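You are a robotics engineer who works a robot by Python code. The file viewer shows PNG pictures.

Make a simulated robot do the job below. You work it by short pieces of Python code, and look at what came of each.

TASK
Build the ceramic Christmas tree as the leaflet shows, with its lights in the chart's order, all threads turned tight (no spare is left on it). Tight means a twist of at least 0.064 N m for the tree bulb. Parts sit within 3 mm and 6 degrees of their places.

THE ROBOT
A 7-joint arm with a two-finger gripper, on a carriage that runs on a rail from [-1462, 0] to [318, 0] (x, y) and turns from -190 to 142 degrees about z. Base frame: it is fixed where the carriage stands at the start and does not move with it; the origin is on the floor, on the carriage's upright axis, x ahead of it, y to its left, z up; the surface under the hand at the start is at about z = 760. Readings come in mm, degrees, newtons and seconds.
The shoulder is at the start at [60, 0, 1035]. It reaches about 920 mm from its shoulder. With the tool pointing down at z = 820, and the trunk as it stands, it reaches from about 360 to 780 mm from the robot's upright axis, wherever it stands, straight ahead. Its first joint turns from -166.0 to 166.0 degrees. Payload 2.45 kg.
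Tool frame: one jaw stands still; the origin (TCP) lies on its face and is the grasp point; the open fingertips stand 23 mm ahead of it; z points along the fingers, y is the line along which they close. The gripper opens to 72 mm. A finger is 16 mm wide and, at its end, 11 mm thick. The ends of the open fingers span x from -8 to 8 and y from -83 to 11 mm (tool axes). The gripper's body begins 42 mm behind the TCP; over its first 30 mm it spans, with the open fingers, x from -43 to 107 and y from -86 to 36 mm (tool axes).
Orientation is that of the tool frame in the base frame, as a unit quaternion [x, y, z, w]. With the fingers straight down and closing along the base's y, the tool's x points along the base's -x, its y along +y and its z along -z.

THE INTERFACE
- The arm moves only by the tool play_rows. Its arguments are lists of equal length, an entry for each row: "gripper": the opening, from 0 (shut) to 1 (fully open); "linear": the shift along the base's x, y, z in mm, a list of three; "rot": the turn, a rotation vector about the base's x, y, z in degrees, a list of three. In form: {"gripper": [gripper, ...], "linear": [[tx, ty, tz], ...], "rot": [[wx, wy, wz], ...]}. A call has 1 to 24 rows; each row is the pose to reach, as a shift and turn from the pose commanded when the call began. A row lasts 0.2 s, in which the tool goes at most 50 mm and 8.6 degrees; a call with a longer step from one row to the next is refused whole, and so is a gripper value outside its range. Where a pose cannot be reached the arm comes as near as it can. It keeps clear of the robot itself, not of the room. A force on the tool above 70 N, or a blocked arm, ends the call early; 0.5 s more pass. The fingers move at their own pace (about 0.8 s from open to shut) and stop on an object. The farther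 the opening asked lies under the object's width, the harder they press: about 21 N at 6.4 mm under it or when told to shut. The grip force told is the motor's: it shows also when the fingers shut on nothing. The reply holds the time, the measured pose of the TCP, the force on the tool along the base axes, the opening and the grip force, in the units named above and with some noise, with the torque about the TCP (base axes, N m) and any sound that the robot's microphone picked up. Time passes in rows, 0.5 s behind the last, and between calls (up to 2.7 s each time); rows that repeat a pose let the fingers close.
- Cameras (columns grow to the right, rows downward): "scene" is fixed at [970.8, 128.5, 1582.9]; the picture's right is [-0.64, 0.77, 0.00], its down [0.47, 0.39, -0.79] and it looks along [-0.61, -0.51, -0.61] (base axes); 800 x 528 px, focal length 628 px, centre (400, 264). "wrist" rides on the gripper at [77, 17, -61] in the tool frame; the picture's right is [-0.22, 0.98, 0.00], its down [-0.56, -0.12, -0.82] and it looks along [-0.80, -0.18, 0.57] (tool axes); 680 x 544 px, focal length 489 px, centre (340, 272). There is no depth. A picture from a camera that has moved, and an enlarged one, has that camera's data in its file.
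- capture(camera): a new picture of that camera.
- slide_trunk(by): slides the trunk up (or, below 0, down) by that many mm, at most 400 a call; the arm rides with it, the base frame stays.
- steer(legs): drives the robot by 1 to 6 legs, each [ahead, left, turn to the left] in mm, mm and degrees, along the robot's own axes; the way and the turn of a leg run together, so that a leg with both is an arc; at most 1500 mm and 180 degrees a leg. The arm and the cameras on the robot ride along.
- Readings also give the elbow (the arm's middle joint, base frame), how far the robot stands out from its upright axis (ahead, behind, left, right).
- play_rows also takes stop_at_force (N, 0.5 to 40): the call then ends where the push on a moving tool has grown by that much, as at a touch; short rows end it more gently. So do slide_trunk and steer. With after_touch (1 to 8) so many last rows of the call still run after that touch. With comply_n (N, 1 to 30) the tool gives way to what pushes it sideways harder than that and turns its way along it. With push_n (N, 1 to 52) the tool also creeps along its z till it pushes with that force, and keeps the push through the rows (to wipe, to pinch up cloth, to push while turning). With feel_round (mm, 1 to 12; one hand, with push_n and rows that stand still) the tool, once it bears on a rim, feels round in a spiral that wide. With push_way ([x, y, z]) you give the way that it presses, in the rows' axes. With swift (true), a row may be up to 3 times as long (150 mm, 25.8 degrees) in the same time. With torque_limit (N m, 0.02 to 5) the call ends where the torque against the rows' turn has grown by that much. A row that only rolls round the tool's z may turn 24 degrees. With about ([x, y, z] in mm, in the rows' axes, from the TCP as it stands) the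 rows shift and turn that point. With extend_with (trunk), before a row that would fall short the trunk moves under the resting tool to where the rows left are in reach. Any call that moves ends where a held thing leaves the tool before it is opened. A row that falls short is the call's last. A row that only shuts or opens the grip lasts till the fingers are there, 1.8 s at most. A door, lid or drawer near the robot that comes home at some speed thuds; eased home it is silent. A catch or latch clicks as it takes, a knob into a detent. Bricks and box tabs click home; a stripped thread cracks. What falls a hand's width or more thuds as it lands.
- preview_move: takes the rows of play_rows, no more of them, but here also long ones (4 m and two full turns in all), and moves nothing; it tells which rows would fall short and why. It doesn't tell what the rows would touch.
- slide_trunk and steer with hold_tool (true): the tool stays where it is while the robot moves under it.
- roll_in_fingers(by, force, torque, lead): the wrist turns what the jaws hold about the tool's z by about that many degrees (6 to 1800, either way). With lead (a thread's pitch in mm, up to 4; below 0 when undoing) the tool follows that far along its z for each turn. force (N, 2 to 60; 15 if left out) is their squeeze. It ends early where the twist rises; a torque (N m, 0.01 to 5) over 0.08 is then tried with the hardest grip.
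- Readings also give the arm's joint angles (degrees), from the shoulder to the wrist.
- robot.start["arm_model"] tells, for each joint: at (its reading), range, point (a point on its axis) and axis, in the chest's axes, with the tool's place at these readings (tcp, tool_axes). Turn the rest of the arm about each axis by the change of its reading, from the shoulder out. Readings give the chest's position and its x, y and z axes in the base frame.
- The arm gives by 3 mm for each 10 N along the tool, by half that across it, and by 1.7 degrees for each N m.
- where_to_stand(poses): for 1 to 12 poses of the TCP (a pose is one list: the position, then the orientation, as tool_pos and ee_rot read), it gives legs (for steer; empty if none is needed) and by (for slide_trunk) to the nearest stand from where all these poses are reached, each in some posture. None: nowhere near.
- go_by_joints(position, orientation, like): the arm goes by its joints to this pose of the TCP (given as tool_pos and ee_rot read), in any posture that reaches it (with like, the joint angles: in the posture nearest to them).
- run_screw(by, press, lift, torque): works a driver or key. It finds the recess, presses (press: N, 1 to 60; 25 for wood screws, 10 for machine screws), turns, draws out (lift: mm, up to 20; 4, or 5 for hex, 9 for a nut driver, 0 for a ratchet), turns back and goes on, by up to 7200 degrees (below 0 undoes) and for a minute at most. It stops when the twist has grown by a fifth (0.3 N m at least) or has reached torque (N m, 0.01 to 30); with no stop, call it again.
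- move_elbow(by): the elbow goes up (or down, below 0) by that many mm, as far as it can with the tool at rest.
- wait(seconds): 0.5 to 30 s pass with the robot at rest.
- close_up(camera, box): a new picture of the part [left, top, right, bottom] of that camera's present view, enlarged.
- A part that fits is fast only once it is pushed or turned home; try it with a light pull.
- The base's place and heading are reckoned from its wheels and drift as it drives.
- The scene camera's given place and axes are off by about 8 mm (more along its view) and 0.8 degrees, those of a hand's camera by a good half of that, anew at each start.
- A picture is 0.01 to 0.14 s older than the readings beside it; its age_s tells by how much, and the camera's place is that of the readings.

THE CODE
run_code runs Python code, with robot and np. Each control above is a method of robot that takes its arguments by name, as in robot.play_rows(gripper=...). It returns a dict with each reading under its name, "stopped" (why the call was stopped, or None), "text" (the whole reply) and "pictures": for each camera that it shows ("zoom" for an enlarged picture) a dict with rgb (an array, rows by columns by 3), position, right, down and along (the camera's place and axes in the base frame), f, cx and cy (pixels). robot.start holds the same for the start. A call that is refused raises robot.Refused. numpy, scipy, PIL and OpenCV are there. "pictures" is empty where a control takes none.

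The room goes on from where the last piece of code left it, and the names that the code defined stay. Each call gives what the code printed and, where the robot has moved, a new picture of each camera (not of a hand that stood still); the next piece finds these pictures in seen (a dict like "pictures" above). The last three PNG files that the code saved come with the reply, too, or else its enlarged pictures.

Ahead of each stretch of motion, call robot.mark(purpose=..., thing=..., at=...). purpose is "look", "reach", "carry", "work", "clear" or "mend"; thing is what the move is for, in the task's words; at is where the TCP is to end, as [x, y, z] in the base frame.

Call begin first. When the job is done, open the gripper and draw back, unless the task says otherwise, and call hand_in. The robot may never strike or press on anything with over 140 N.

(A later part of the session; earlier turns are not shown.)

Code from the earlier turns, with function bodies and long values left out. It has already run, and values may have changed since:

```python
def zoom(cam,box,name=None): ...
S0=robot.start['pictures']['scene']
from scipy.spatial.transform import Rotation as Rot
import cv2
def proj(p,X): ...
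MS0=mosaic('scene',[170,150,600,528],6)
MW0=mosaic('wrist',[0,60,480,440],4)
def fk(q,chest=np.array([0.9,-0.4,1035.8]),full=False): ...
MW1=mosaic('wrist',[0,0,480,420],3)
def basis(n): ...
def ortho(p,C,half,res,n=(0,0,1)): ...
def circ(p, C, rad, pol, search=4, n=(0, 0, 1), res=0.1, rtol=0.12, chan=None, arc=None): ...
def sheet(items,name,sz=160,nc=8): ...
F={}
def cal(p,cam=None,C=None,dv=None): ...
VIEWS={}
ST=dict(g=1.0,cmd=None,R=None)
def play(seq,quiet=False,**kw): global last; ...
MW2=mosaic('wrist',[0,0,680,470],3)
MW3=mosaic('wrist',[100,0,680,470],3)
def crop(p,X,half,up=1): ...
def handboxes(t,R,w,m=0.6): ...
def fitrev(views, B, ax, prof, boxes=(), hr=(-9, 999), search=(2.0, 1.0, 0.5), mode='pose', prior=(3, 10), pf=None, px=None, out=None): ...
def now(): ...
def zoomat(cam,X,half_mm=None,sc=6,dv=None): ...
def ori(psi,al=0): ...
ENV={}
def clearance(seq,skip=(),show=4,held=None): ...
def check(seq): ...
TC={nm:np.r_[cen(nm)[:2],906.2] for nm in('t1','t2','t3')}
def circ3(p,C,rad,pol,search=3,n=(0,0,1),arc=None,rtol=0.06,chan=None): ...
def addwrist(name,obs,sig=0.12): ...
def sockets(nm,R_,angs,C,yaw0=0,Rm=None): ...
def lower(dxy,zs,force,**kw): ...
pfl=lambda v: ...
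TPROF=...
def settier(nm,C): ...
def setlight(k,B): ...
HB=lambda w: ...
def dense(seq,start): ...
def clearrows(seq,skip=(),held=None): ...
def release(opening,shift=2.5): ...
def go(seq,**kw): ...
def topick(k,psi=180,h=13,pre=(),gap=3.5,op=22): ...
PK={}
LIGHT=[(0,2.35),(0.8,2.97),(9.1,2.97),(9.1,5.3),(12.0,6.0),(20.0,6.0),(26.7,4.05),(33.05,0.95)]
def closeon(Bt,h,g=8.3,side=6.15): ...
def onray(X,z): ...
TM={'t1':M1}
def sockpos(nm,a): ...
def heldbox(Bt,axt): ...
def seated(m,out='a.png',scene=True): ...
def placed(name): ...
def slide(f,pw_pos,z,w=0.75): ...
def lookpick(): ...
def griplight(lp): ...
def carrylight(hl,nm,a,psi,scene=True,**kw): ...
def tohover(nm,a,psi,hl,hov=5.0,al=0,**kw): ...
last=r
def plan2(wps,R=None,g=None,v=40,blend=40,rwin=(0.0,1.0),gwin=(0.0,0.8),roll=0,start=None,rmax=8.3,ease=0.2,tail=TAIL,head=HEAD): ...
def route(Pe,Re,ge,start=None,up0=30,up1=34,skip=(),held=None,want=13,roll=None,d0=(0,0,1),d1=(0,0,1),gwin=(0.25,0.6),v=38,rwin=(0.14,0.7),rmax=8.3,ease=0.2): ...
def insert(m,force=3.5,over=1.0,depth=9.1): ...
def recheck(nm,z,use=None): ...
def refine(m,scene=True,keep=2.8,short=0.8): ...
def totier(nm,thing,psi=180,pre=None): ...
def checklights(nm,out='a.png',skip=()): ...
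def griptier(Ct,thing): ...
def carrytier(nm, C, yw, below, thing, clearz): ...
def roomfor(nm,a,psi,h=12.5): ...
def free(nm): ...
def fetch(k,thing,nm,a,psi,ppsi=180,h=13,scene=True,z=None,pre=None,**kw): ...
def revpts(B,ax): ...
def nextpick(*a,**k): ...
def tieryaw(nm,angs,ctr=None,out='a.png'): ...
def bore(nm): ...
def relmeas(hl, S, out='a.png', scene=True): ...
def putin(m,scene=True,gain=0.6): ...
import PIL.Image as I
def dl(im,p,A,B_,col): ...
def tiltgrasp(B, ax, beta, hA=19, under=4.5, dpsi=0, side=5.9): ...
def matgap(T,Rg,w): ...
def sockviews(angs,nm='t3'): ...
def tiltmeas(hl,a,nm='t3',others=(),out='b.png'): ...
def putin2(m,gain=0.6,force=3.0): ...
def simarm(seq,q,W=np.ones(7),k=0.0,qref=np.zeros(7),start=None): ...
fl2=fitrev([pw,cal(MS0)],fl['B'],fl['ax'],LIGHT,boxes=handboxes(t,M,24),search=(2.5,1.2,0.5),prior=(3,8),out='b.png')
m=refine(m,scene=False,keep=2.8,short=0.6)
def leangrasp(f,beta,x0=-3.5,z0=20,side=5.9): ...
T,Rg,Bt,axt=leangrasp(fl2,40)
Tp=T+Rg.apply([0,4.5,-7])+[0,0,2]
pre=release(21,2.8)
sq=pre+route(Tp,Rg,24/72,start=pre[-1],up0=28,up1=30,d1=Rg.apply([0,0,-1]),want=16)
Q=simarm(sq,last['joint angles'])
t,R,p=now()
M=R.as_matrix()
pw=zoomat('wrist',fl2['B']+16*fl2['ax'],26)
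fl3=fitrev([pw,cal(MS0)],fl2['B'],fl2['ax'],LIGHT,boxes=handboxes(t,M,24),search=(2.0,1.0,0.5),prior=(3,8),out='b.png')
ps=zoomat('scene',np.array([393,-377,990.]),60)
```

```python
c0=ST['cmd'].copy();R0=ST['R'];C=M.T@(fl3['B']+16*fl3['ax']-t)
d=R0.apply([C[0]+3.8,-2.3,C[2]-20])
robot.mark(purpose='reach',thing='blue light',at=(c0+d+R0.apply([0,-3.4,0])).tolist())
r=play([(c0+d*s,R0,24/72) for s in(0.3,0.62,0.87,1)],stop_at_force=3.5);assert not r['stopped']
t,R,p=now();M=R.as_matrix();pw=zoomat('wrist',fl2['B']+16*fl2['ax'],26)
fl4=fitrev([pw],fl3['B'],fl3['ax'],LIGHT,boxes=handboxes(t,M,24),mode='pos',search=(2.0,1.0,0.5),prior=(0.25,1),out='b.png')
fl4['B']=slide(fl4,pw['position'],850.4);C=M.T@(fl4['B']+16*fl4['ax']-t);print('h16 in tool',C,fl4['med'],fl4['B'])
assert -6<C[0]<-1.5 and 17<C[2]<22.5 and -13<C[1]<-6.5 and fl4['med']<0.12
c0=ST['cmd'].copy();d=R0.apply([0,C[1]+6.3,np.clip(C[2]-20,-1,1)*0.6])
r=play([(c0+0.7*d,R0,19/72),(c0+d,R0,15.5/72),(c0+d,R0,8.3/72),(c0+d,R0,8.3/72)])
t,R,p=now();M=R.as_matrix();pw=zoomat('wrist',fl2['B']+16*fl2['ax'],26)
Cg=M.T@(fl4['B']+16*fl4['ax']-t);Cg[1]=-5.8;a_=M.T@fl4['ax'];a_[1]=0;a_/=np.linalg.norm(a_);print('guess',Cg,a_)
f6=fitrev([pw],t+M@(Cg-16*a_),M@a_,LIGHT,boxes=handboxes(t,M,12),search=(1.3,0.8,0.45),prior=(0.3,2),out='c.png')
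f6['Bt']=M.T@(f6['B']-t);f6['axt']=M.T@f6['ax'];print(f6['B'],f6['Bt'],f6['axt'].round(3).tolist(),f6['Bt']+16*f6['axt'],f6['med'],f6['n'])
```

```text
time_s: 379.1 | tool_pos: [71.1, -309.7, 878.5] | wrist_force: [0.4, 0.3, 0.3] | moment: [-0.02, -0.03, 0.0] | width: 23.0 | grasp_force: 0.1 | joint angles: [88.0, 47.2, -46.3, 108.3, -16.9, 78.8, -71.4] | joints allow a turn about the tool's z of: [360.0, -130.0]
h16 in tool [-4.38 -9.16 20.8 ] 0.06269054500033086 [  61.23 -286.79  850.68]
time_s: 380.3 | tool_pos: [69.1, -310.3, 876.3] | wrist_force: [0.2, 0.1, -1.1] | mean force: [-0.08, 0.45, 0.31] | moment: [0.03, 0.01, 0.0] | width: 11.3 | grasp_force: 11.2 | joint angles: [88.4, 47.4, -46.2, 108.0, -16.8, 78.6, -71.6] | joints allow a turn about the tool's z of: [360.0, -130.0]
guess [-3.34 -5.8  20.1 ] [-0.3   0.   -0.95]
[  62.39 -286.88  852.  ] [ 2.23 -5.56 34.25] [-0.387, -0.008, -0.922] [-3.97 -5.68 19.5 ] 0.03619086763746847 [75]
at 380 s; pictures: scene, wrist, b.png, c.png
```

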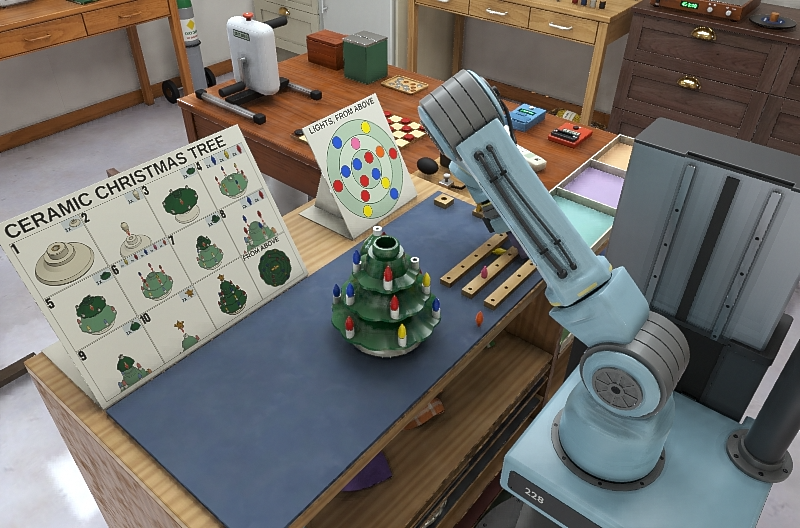

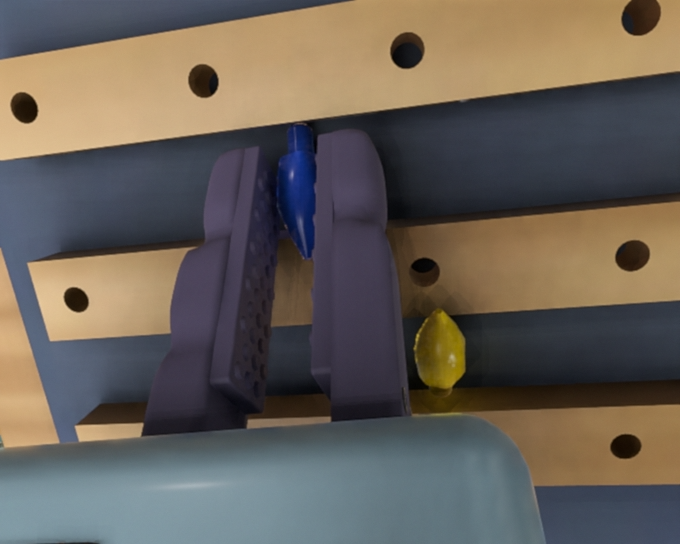

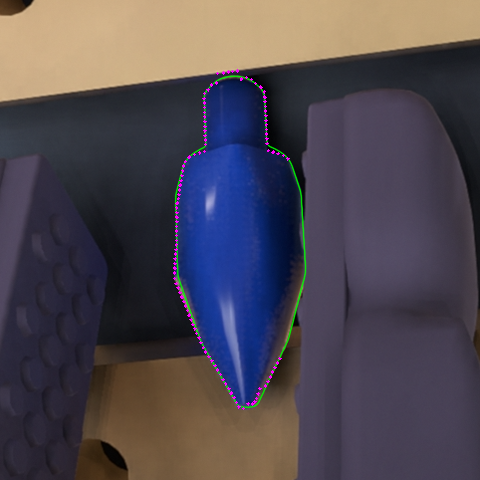

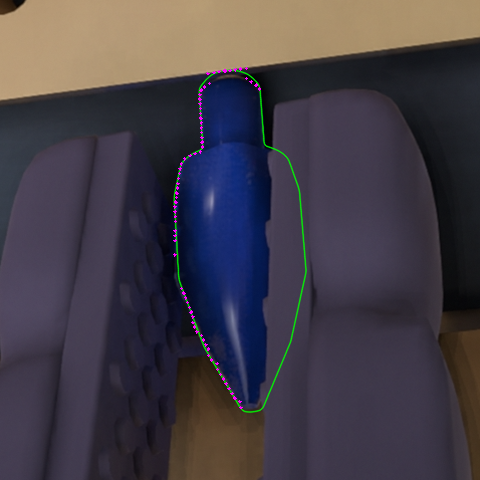

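```python
c=bore('t3');y3=tieryaw('t3',[45,135,315],ctr=c,out=None)
TC['t3']=np.array([y3[0],y3[1],1029.9]);TM['t3']=Rot.from_rotvec([0,0,y3[2]]).as_matrix();settier('t3',TC['t3'])
S=sockpos('t3',135);d=circ(zoomat('scene',S),S,6.65,-1,3,rtol=0.04);print(d['X']-S)
hl=dict(Bt=np.array([1.45,-5.65,35.1]),axt=np.array([-0.315,-0.005,-0.949]));hl['axt']/=np.linalg.norm(hl['axt'])
PK.update(k='lean',thing='blue light');ENV.pop('edges',None)
seq,Tg=tohover('t3',135,135,hl,hov=5.5,al=-18,want=16,d0=(0,-0.1,1))
clearance(dense(seq,(ST['cmd'],ST['R'],ST['g']))[9:],show=6)
Q=simarm(seq,last['joint angles'])
for q in Q[::10].tolist()+[Q[-1].tolist()]:
    X,O,pts=fk(q,np.array(last['chest position']),True);print(np.round(q),X.round(0),'elbow',pts[3].round(0),'wrist',pts[5].round(0),proj(cal(S0),pts[[3,5]]).round(0).tolist())
print(proj(cal(S0),S))
```

```text
t3 bore [ 391.8 -377.6 1029.9] 15.89 0.04
t3 centre [ 391.8 -377.6] yaw -1.0 +- 0.16 res [-0.01 -0.09  0.1 ]
[-0.03  0.07  0.  ]
route rows 19 extra 0 0 margin 0.4 (2.3, 'held', 'racks') end (2.3, 'held', 't3')
clear [('t3', (12.8, 'moving', 37)), ('t2', (32.8, 'moving', 37)), ('t2_126', (33.5, 'fixed', 37)), ('t3_45', (42.8, 'fixed', 37)), ('t3_225', (44.2, 'moving', 37)), ('leanY', (45.5, 'moving', 0))]
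[ 88.  47. -47. 108. -17.  78. -71.] [  69. -310.  880.] elbow [ 303. -316. 1225.] wrist [  75. -426. 1019.] [[461.0, 114.0], [476.0, 162.0]]
[ 83.  33. -45. 113. -17.  80. -76.] [ 122. -317.  941.] elbow [ 323. -243. 1295.] wrist [ 119. -406. 1099.] [[505.0, 82.0], [475.0, 134.0]]
[ 75.  18. -42. 120. -11.  75. -76.] [ 199. -323.  981.] elbow [ 335. -154. 1345.] wrist [ 184. -373. 1155.] [[574.0, 61.0], [472.0, 122.0]]
[ 66.   5. -38. 124.  -6.  67. -72.] [ 276. -328. 1021.] elbow [ 323.  -67. 1370.] wrist [ 249. -336. 1200.] [[662.0, 54.0], [470.0, 114.0]]
[ 59.  -6. -30. 128.  -1.  54. -65.] [ 352. -334. 1061.] elbow [ 298.   -2. 1375.] wrist [ 313. -296. 1234.] [[738.0, 57.0], [470.0, 114.0]]
[ 58.  -4. -30. 131.   4.  46. -67.] [ 358. -334. 1034.] elbow [ 305.  -14. 1375.] wrist [ 318. -293. 1207.] [[724.0, 56.0], [468.0, 135.0]]
[414.85 259.69]
at 380 s; pictures: 1009_zoom.png, 1010_zoom.png, 1011_zoom.png
```

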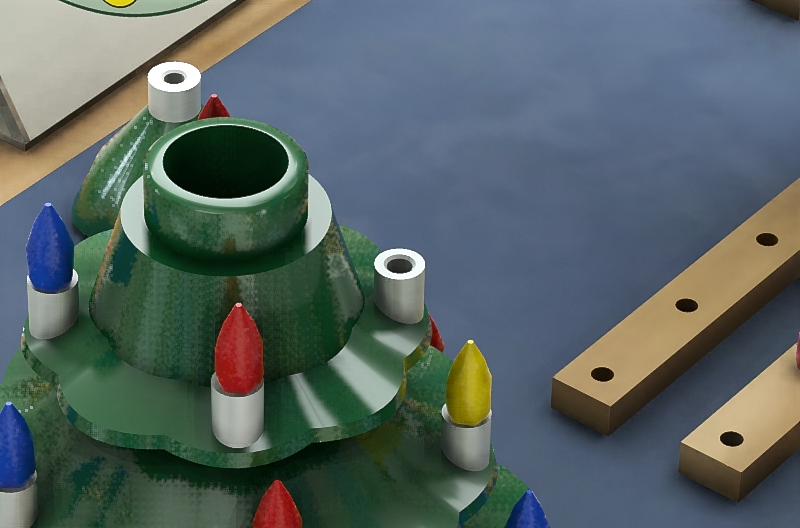

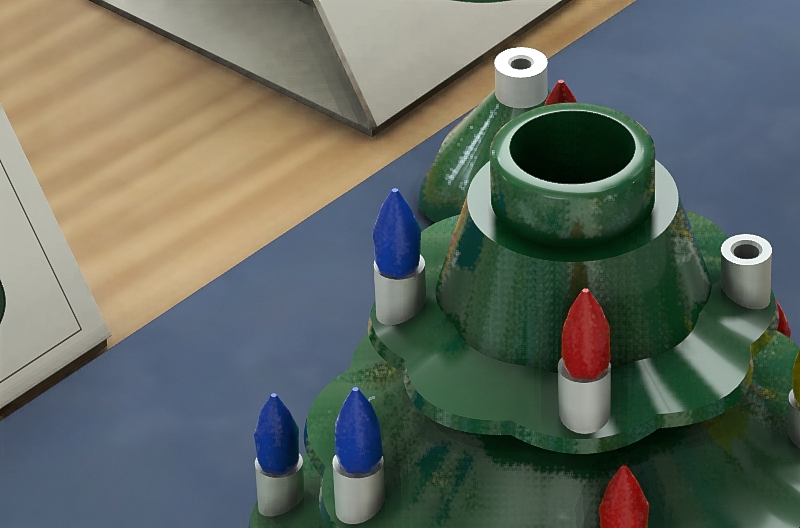

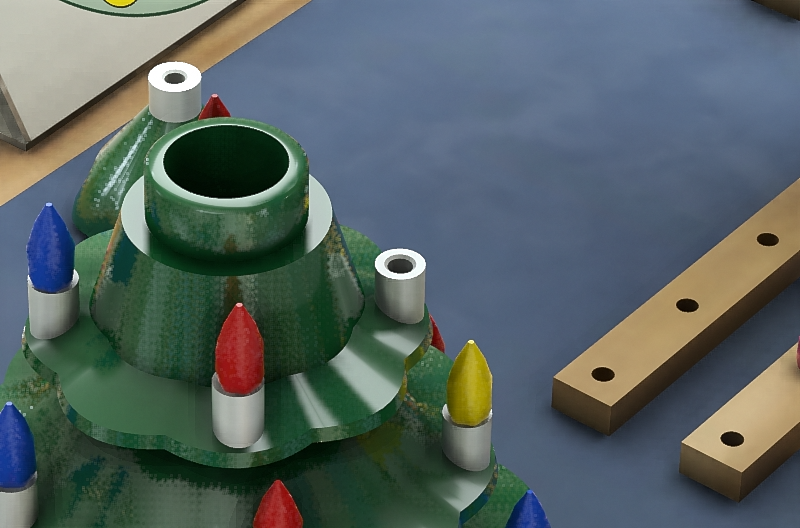

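```python
robot.mark(purpose='carry',thing='blue light',at=(Tg-[0,0,14]).tolist());r=go(seq)
m=relmeas(hl,PK['S'],scene=True)
print(m['axt'],m['okw'],m['oks'])
```

```text
preview 19 every row is in reach
time_s: 384.4 | tool_pos: [357.8, -334.5, 1037.0] | wrist_force: [-0.3, 0.2, -0.5] | moment: [0.04, -0.01, -0.04] | width: 11.3 | grasp_force: 10.7 | joint angles: [58.5, -3.9, -30.4, 130.6, 3.9, 47.2, -67.8] | joints allow a turn about the tool's z of: [240.0, -150.0]
pos err [-0.13 -0.7   2.71] rot err [0.21 0.04 0.3 ]
socket [ 360.58 -345.23  994.95] (vs plan [-0.03  0.07  0.  ] ) hand shift [ 0.11  0.09 -1.02] | light tool [ 1.24 -5.81 34.75] tilt [ 1.36 -0.96] med 0.057 [55, 64] => d [ 0.    0.72 -7.54]
[-0.34  0.   -0.94] True True
at 384 s; pictures: scene, wrist, t.png, u.png, a.png
```

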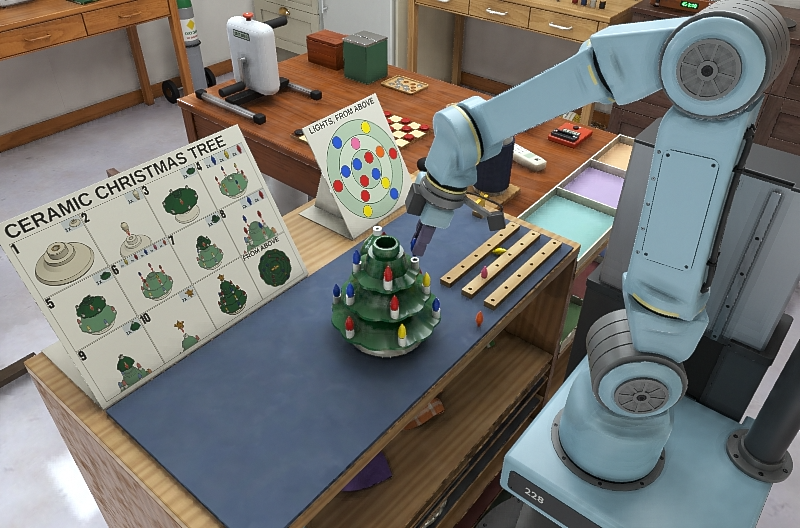

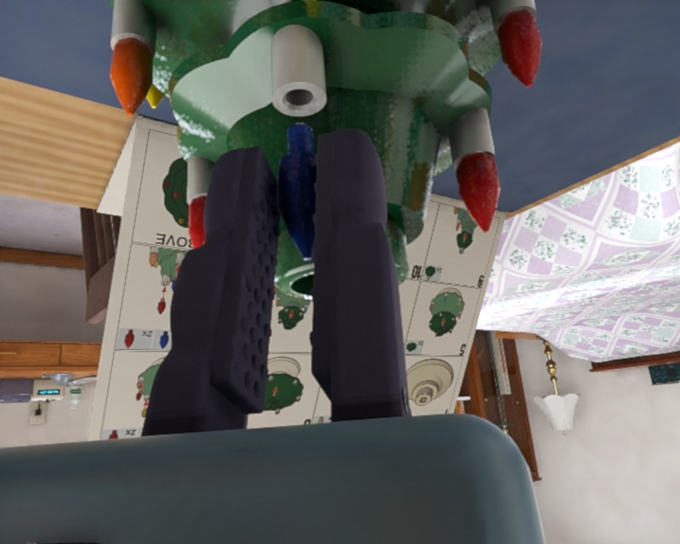

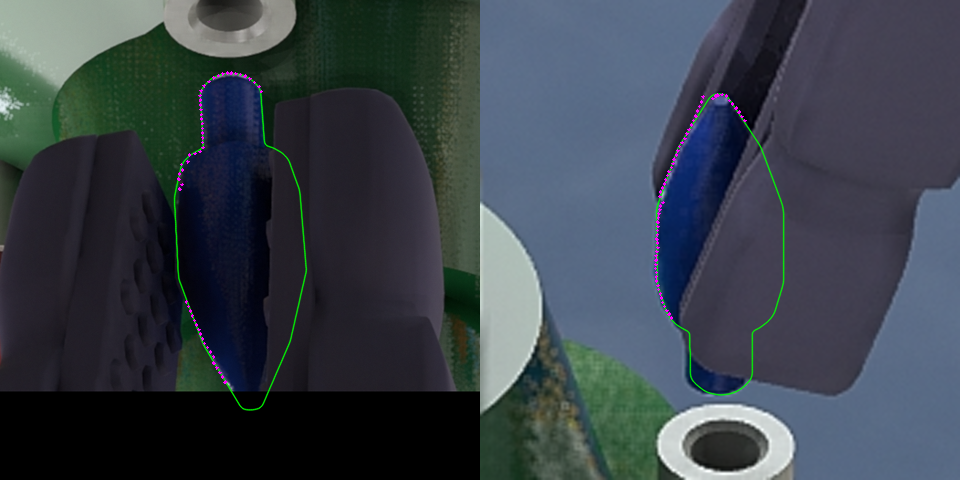

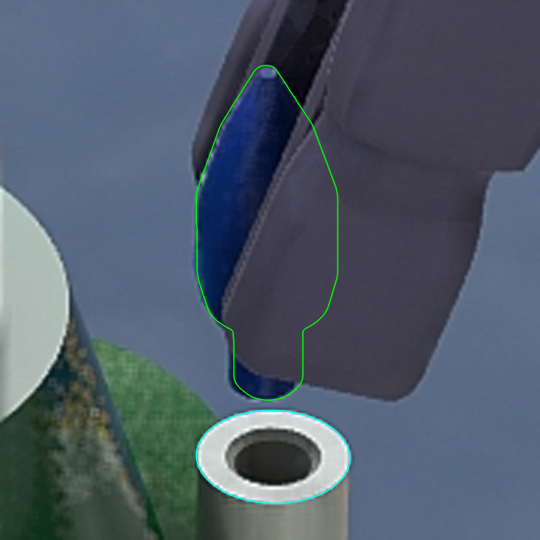

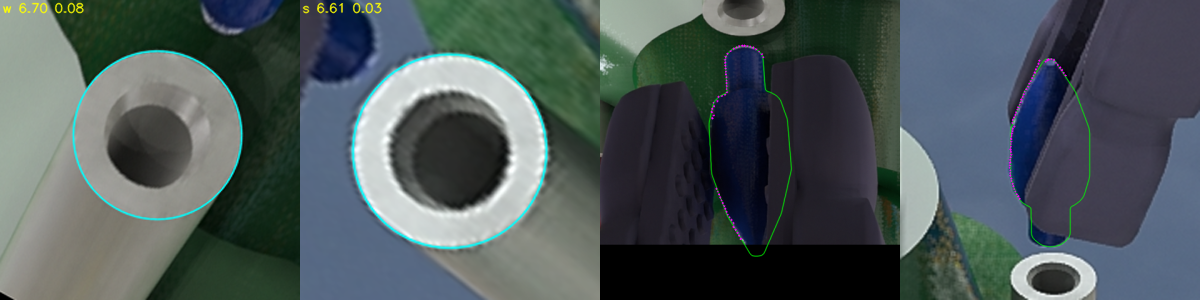

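```python
m['Bt']=m['Bt']+ST['R'].inv().apply([0.31,-0.31,-0.25]);m['d']=np.array([-0.31,1.03,-7.3]);m['axt']=hl['axt']
m=refine(m,scene=True,keep=3.2,short=0.3)
```

```text
socket [ 360.6  -345.19  994.95] (vs plan [0.02 0.03 0.  ] ) hand shift [ 0.57 -0.1  -0.48] | light tool [ 1.46 -5.73 34.31] tilt [ 1.54 -0.82] med 0.056 [62, 62] => d [ 1.26 -0.88 -2.91]
asked [-0.22  0.74 -4.1 ] got [-1.57  1.91 -4.39]
at 385 s; pictures: scene, wrist, t.png, u.png, a.png
```

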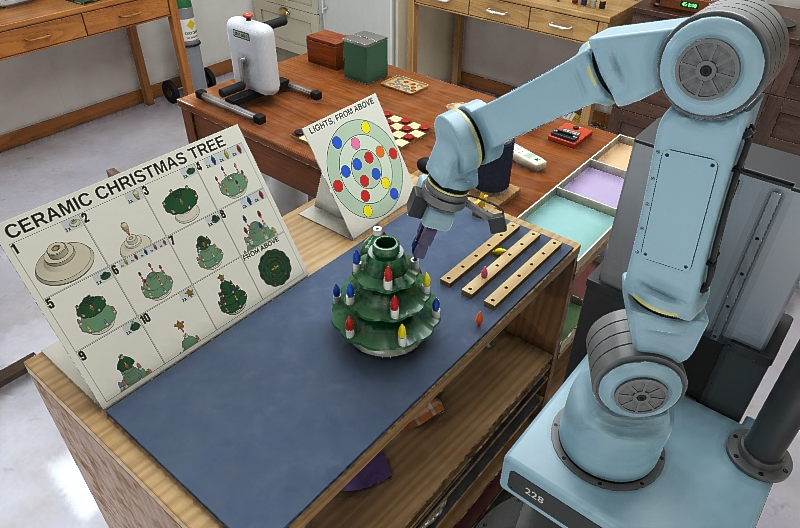

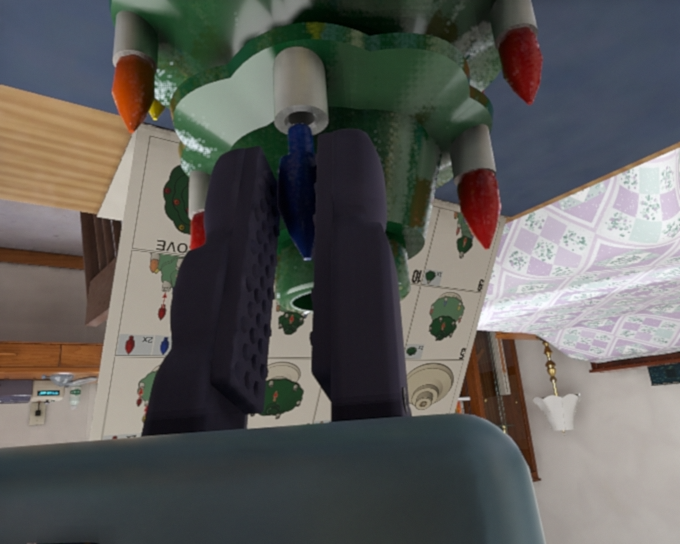

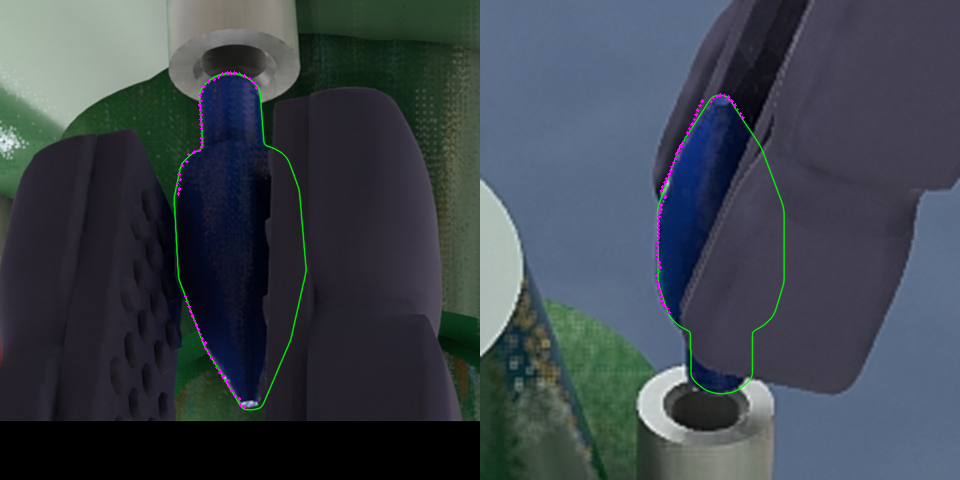

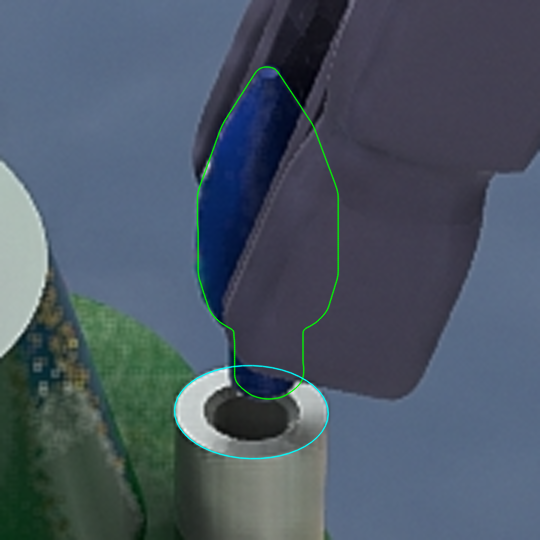

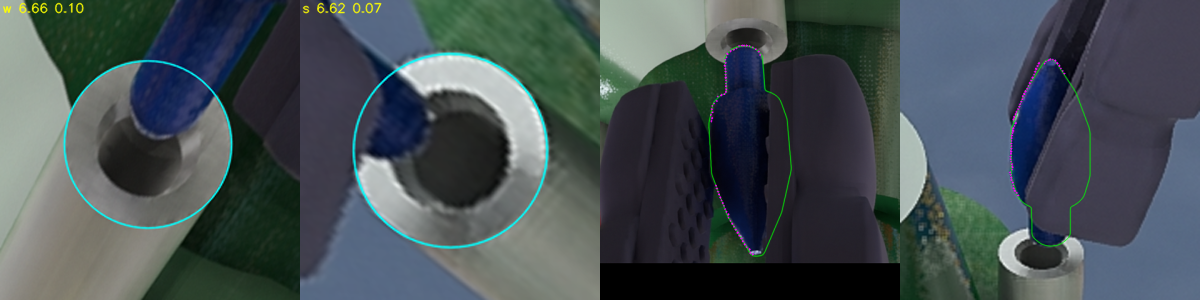

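```python
m['d']=np.array([0.88,-0.5,-3.1]);m['okw']=True
r=putin2(m,gain=0.8,force=3.5);print(now()[0])
ps=zoomat('scene',m['S']+[0,0,8]);q=crop(ps,m['S']+[0,0,8],90,3);I.fromarray(q['rgb']).save('b.png')
```

```text
time_s: 388.1 | tool_pos: [358.1, -334.7, 1018.2] | wrist_force: [0.1, 0.4, 1.0] | moment: [0.03, -0.01, -0.01] | width: 11.3 | grasp_force: 11.0 | joint angles: [58.4, -2.4, -31.0, 132.6, 7.4, 43.7, -69.8] | joints allow a turn about the tool's z of: [240.0, -100.0] | stopped in row 11: the force on the tool changed by as much as was asked; the commanded pose now lies on the row's line, as far along as the tool got
!! stopped stopped in row 11: the force on the tool changed by as much as was asked; the commanded pose now lies on the row's line, as far along as the tool got
went down 11.8
sank 12.1 of 12.2
[ 358.7  -334.54 1019.23]
at 388 s; pictures: scene, wrist, a.png, b.png
```

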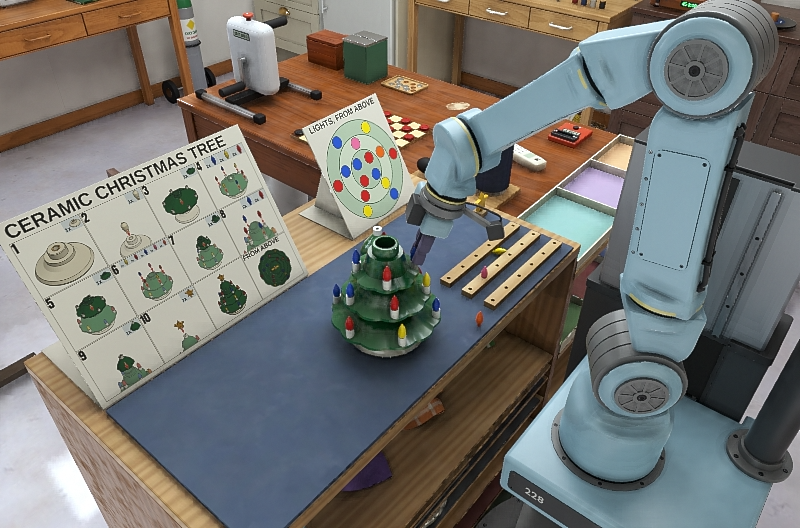

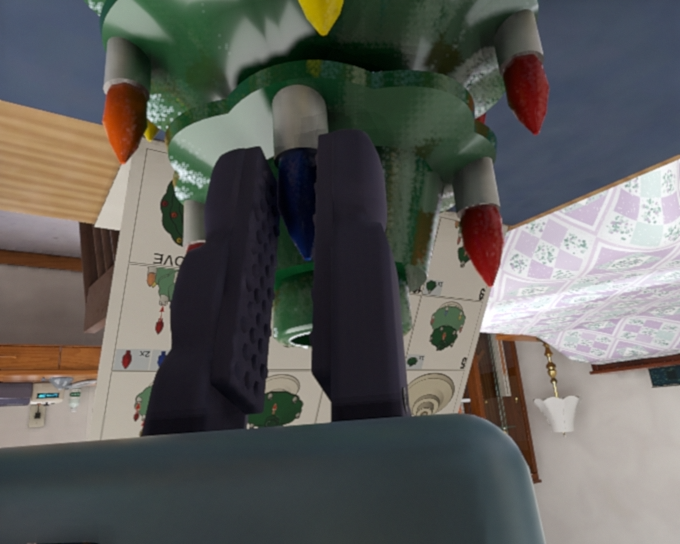

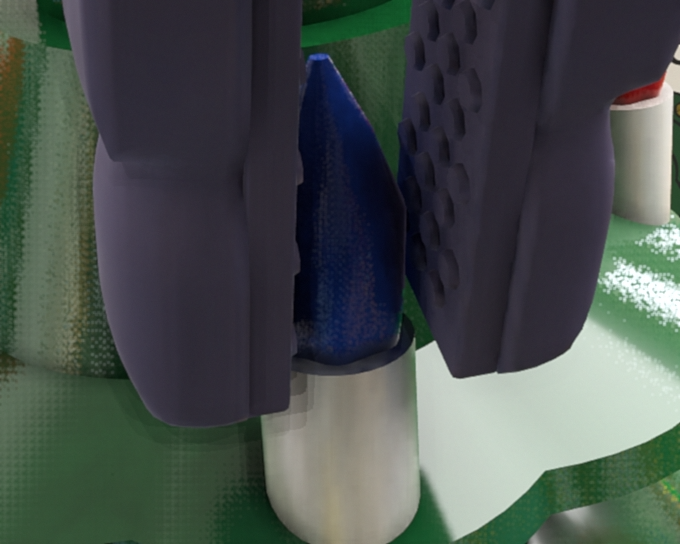

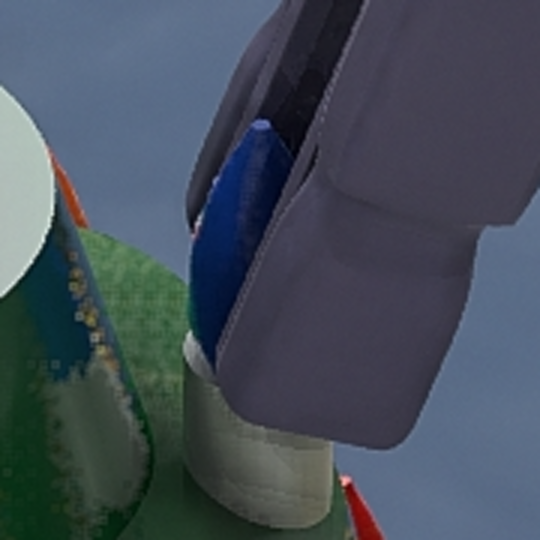

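```python
placed('blue light')
c=bore('t3');y3=tieryaw('t3',[45,315],ctr=c,out='a.png')
y2=tieryaw('t2',[54,126,342],out=None);y1=tieryaw('t1',[0,60,120,300],out=None)
print(F.keys());print(F['cone']);print(TPROF, ENV['cone'].min(0),ENV['cone'].max(0))
X=F['cone']['X'];ps=zoomat('scene',X-[0,0,25]);I.fromarray(ps['rgb']).save('b.png')
q=zoom('scene',[20,290,330,420]) ;I.fromarray(q['rgb']).save('c.png')
```

```text
t3 bore [ 392.48 -378.28 1029.9 ] 15.89 0.03
t3 centre [ 392.52 -378.32] yaw -1.78 +- 0.16 res [0.   0.06]
t2 centre [ 393.18 -376.99] yaw -1.74 +- 0.15 res [-0.02 -0.03  0.06]
t1 centre [ 393.56 -377.07] yaw -1.91 +- 0.08 res [ 0.06 -0.05  0.02 -0.02]
dict_keys(['r1h1', 'r1h2', 'r1h3', 'r1h4', 'r1h6', 'r3h1', 'r3h2', 'r3h5', 'r3h6', 'blk', 'bulbtop', 'cone', 't1s0', 't1s60', 't1s120', 't1s180', 't1s240', 't1s300', 't2s54', 't2s126', 't2s198', 't2s270', 't2s342', 't3s45', 't3s135', 't3s225', 't3s315', 'basehole', 'ch0', 'ch1', 'ch2', 'ch3', 'ch4', 'ch5', 'ch6', 'ch7', 'ch8', 'ch9', 'ch10', 't1bore'])
{'X': array([ 232.6 , -536.71,  902.12]), 'r': 8.6, 'pol': -1, 'n': (0, 0, 1)}
{'t1': [(57.7, 20.9), (50, 20.9), (41.7, 26), (37, 33), (33, 40), (28, 48), (23, 56), (18, 64), (13, 72), (8, 80), (5, 91)], 't2': [(57.7, 20.9), (50, 20.9), (41.7, 26), (35, 33), (27.5, 40), (21, 47), (14, 54), (8, 61), (5, 72)], 't3': [(57.7, 20.9), (50, 20.9), (41.7, 27), (34, 29), (26, 31), (18, 33.5), (9, 36), (5, 53)]} [ 198.52 -569.49  856.6 ] [ 264.52 -503.49  902.6 ]
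at 388 s; pictures: a.png, b.png, c.png
```

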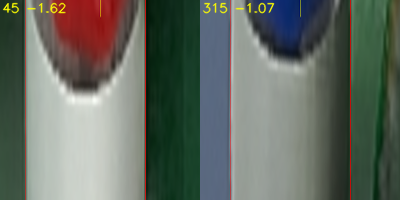

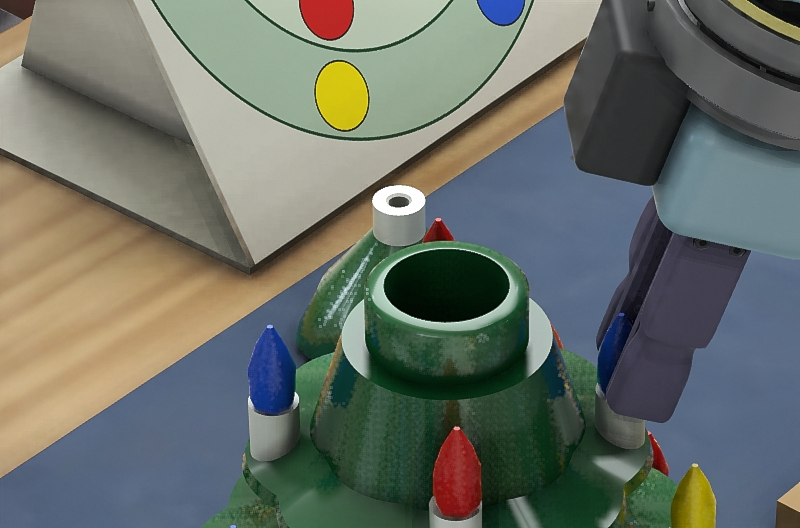

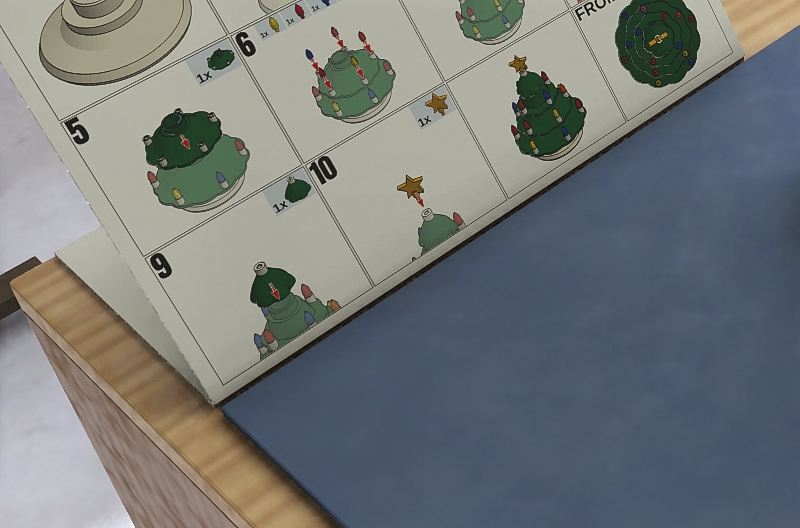

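```python
TC['t3']=np.array([392.5,-378.3,1029.9]);TM['t3']=Rot.from_rotvec([0,0,np.radians(-1.8)]).as_matrix();settier('t3',TC['t3'])
for a in(45,135,225,315):setlight(f't3_{a}',sockpos('t3',a)-[0,0,9.1])
ps=zoomat('scene',X);dc=circ(ps,np.r_[X[:2],902.3],8.6,-1,3,rtol=0.05);print(dc['X'],dc['r'],dc['rms']);XC=dc['X']
print(ENV['chart'].min(0),ENV['chart'].max(0))
pre=release(21,2.8)
for psi in(135,160,180):
    Rg=ori(psi);Tg=XC-Rg.apply([0,-8.6-4.5,13.5]);print(psi,end=' ');clearance([(Tg,Rg,28/72)],show=5)
Rg=ori(170);Tg=XC-Rg.apply([0,-8.6-4.5,13.5])
sq=pre+route(Tg,Rg,28/72,start=pre[-1],up0=28,up1=30,d0=np.array([-0.2,0.2,0.96]),want=16)
check(sq);clearance(dense(sq,(ST['cmd'],ST['R'],ST['g']))[15:],show=8)
Q=simarm(sq,last['joint angles'])
for q in Q[::10].tolist()+[Q[-1].tolist()]:
    X_,O,pts=fk(q,np.array(last['chest position']),True);print(np.round(q),X_.round(0),'elbow',pts[3].round(0),'wrist',pts[5].round(0))
```

```text
[ 232.75 -536.52  902.3 ] 8.572429314981399 0.05848264368100464
[   9.58 -725.81  848.44] [ 232.95 -606.06 1056.4 ]
135 clear [('cone', (5.4, 'fixed', 0)), ('chart', (43.8, 'body', 0)), ('mat', (44.3, 'moving', 0))]
160 clear [('cone', (5.0, 'fixed', 0)), ('mat', (44.3, 'moving', 0)), ('chart', (45.9, 'body', 0))]
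180 clear [('cone', (4.6, 'fixed', 0)), ('mat', (44.3, 'moving', 0)), ('chart', (51.8, 'body', 0))]
route rows 17 extra 24 12 margin 0.9 (15.4, 'fixed', 't3_135') end (4.8, 'fixed', 'cone')
preview 19 every row is in reach
clear [('cone', (4.8, 'fixed', 23)), ('t2_198', (27.9, 'fixed', 2)), ('t3_225', (28.5, 'fixed', 0)), ('t3', (32.2, 'fixed', 0)), ('mat', (44.3, 'moving', 26)), ('t2', (45.4, 'fixed', 3)), ('chart', (50.4, 'body', 26)), ('t3_135', (52.3, 'fixed', 0))]
[ 58.  -3. -31. 133.   8.  43. -69.] [ 358. -334. 1019.] elbow [ 310.  -23. 1375.] wrist [ 319. -293. 1192.]
[ 60.   0. -33. 124.   0.  55. -79.] [ 333. -362. 1050.] elbow [ 317.  -39. 1374.] wrist [ 301. -329. 1226.]
[  68.   16.  -34.  114.    6.   58. -102.] [ 291. -432. 1010.] elbow [ 351. -138. 1350.] wrist [ 270. -410. 1189.]
[  78.   30.  -30.  100.    5.   63. -117.] [ 247. -503.  969.] elbow [ 350. -229. 1304.] wrist [ 239. -494. 1150.]
[  80.   37.  -28.   97.    5.   60. -123.] [ 235. -524.  916.] elbow [ 347. -271. 1272.] wrist [ 235. -524. 1098.]
[  80.   37.  -28.   97.    5.   60. -123.] [ 235. -524.  916.] elbow [ 347. -271. 1271.] wrist [ 235. -524. 1097.]
at 388 s; pictures: scene, wrist, 1047_zoom.png
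```

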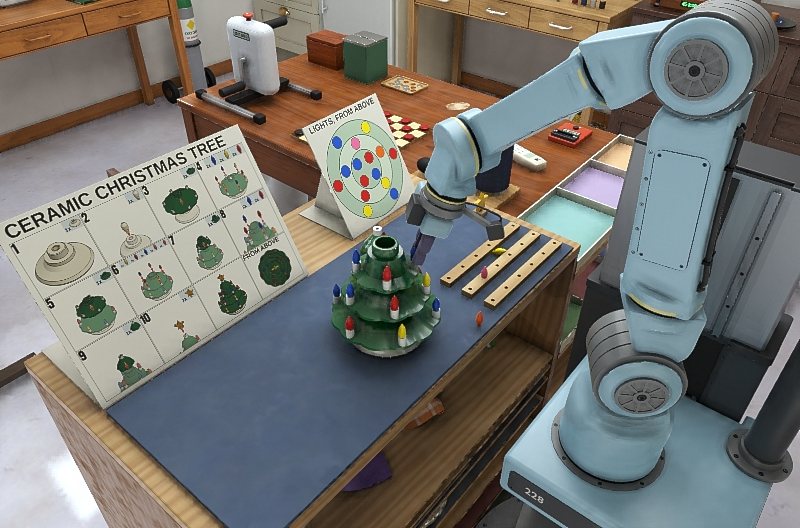

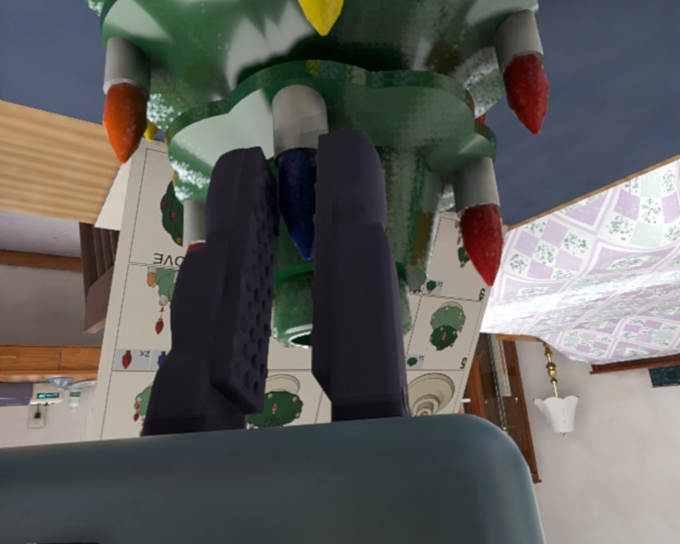

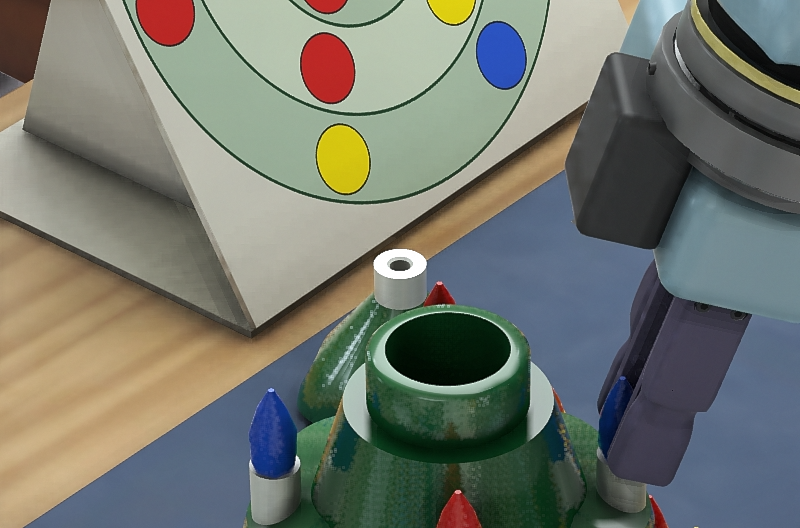

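```python
robot.mark(purpose='reach',thing='top cone',at=Tg.tolist());r=go(sq)
t,R,p=now();M=R.as_matrix()
pw=zoomat('wrist',XC,20);dw=circ3(pw,XC,8.55,-1,3,rtol=0.04);print(dw['X'],dw['X3'],dw['r'],dw['rms'],'tool',M.T@(dw['X']-t))
dh=circ(pw,XC,4.2,0,3,rtol=0.15);print(dh['X'],dh['r'],dh['rms'])
sheet([('o',dw['vis']),('h',dh['vis'])],'a.png',300)
ps=zoomat('scene',np.array([393,-377,990.]),60);I.fromarray(ps['rgb']).save('b.png')
```

```text
preview 19 every row is in reach
time_s: 392.3 | tool_pos: [235.1, -524.2, 916.0] | wrist_force: [0.2, -0.4, 0.3] | moment: [-0.01, 0.0, 0.01] | width: 27.4 | grasp_force: 0.1 | joint angles: [80.5, 37.2, -27.9, 96.4, 4.7, 60.5, -123.0] | joints allow a turn about the tool's z of: [360.0, -90.0]
pos err [ 0.5  -0.2   0.07] rot err [0.1  0.07 0.17]
[ 232.98 -537.12  902.3 ] [ 232.87 -537.05  902.43] 8.564702335066901 0.03497823569248708 tool [  0.21 -13.56  13.55]
[ 232.27 -536.66  902.3 ] 3.351446924253498 0.03632328439074328
at 392 s; pictures: scene, wrist, a.png, b.png
```

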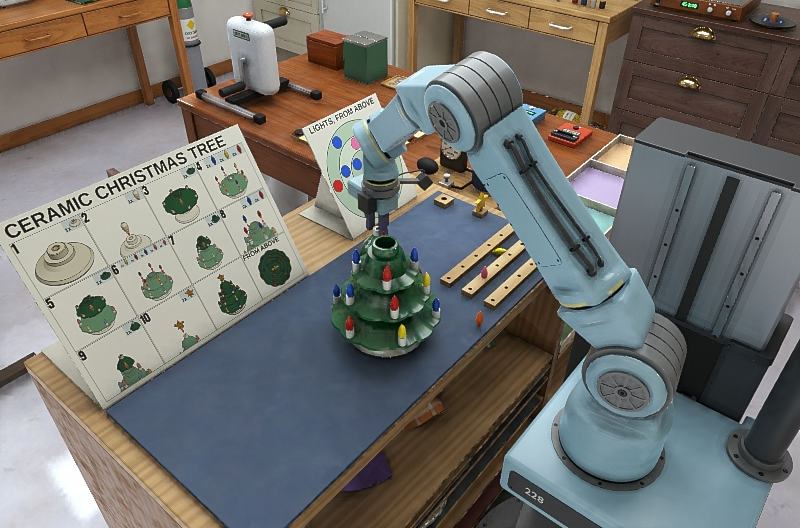

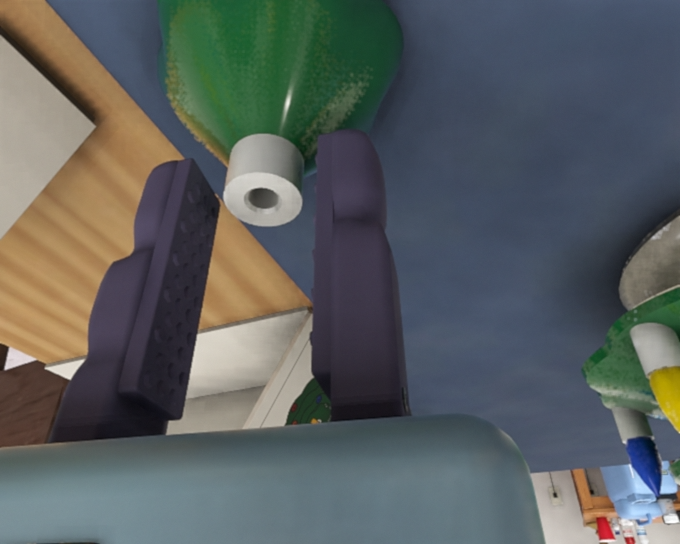

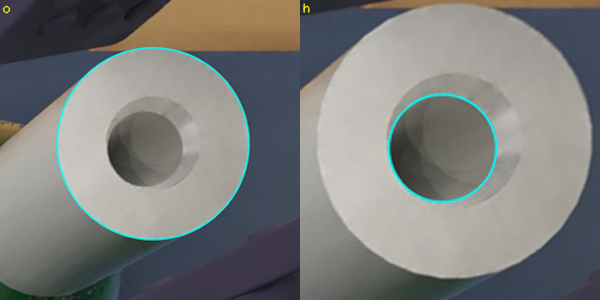

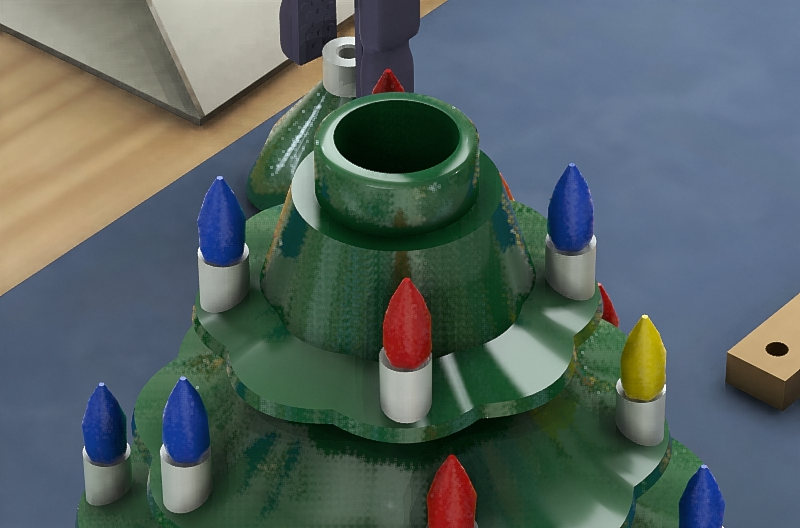

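```python
c=bore('t3');y3=tieryaw('t3',[45,135,315],ctr=c,out=None)
def lobes(p,C,z,out,rr=(27,38)):
    im,g=ortho(p,np.r_[C[:2],z],45,0.15,(0,0,1));e1,e2=basis((0,0,1));v=im.copy()
    for a in range(0,360,30):
        d=np.array([np.cos(np.radians(a)),np.sin(np.radians(a)),0]);P=[(d*r@e1-g[0],d*r@e2-g[0]) for r in(36,42)];P=(np.array(P)/0.15).astype(int)
        cv2.line(v,tuple(P[0].tolist()),tuple(P[1].tolist()),(255,255,0),1);cv2.putText(v,str(a),tuple(P[1].tolist()),0,0.4,(255,255,0))
    for r in(30,33):cv2.circle(v,(int(-g[0]/0.15),)*2,int(r/0.15),(255,0,0),1)
    return v
pw=cal(now()[2],'wrist')
vs=[lobes(pw,dw['X'],849.5,0),lobes(cal(MS0),XC,849.5,0)]
I.fromarray(np.hstack(vs)).save('a.png')
print(list(VIEWS.keys()))
vs=[]
for n,mw in(('W0',MW0),('W1',MW1),('W2',MW2),('W3',MW3)):
    q=cal(mw,dv=VIEWS[n]['dv']);print(n,q['position'],proj(q,XC),q['rgb'].shape);vs.append(cv2.resize(lobes(q,XC,849.5,0),(450,450)))
I.fromarray(np.vstack([np.hstack(vs[:2]),np.hstack(vs[2:])])).save('b.png')
```

```text
t3 bore [ 392.46 -378.28 1029.9 ] 15.92 0.03
t3 centre [ 392.47 -378.28] yaw -1.88 +- 0.16 res [-0.   -0.09  0.11]
['S0', 'SC', 'W0', 'W1', 'G2', 'W2', 'W3', 'G3', 'S3', 'W5', 'W7']
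W0 [-303.38 -271.39 1230.45] [ 934.46 1035.74] (1520, 1920, 3)
W1 [ -42.88 -272.09 1160.69] [309.37 729.03] (1260, 1440, 3)
W2 [  -6.34 -453.97 1071.12] [873.65 844.57] (1410, 2040, 3)
W3 [  13.22 -492.8  1021.27] [741.83 995.59] (1410, 1740, 3)
at 392 s; pictures: a.png, b.png
```

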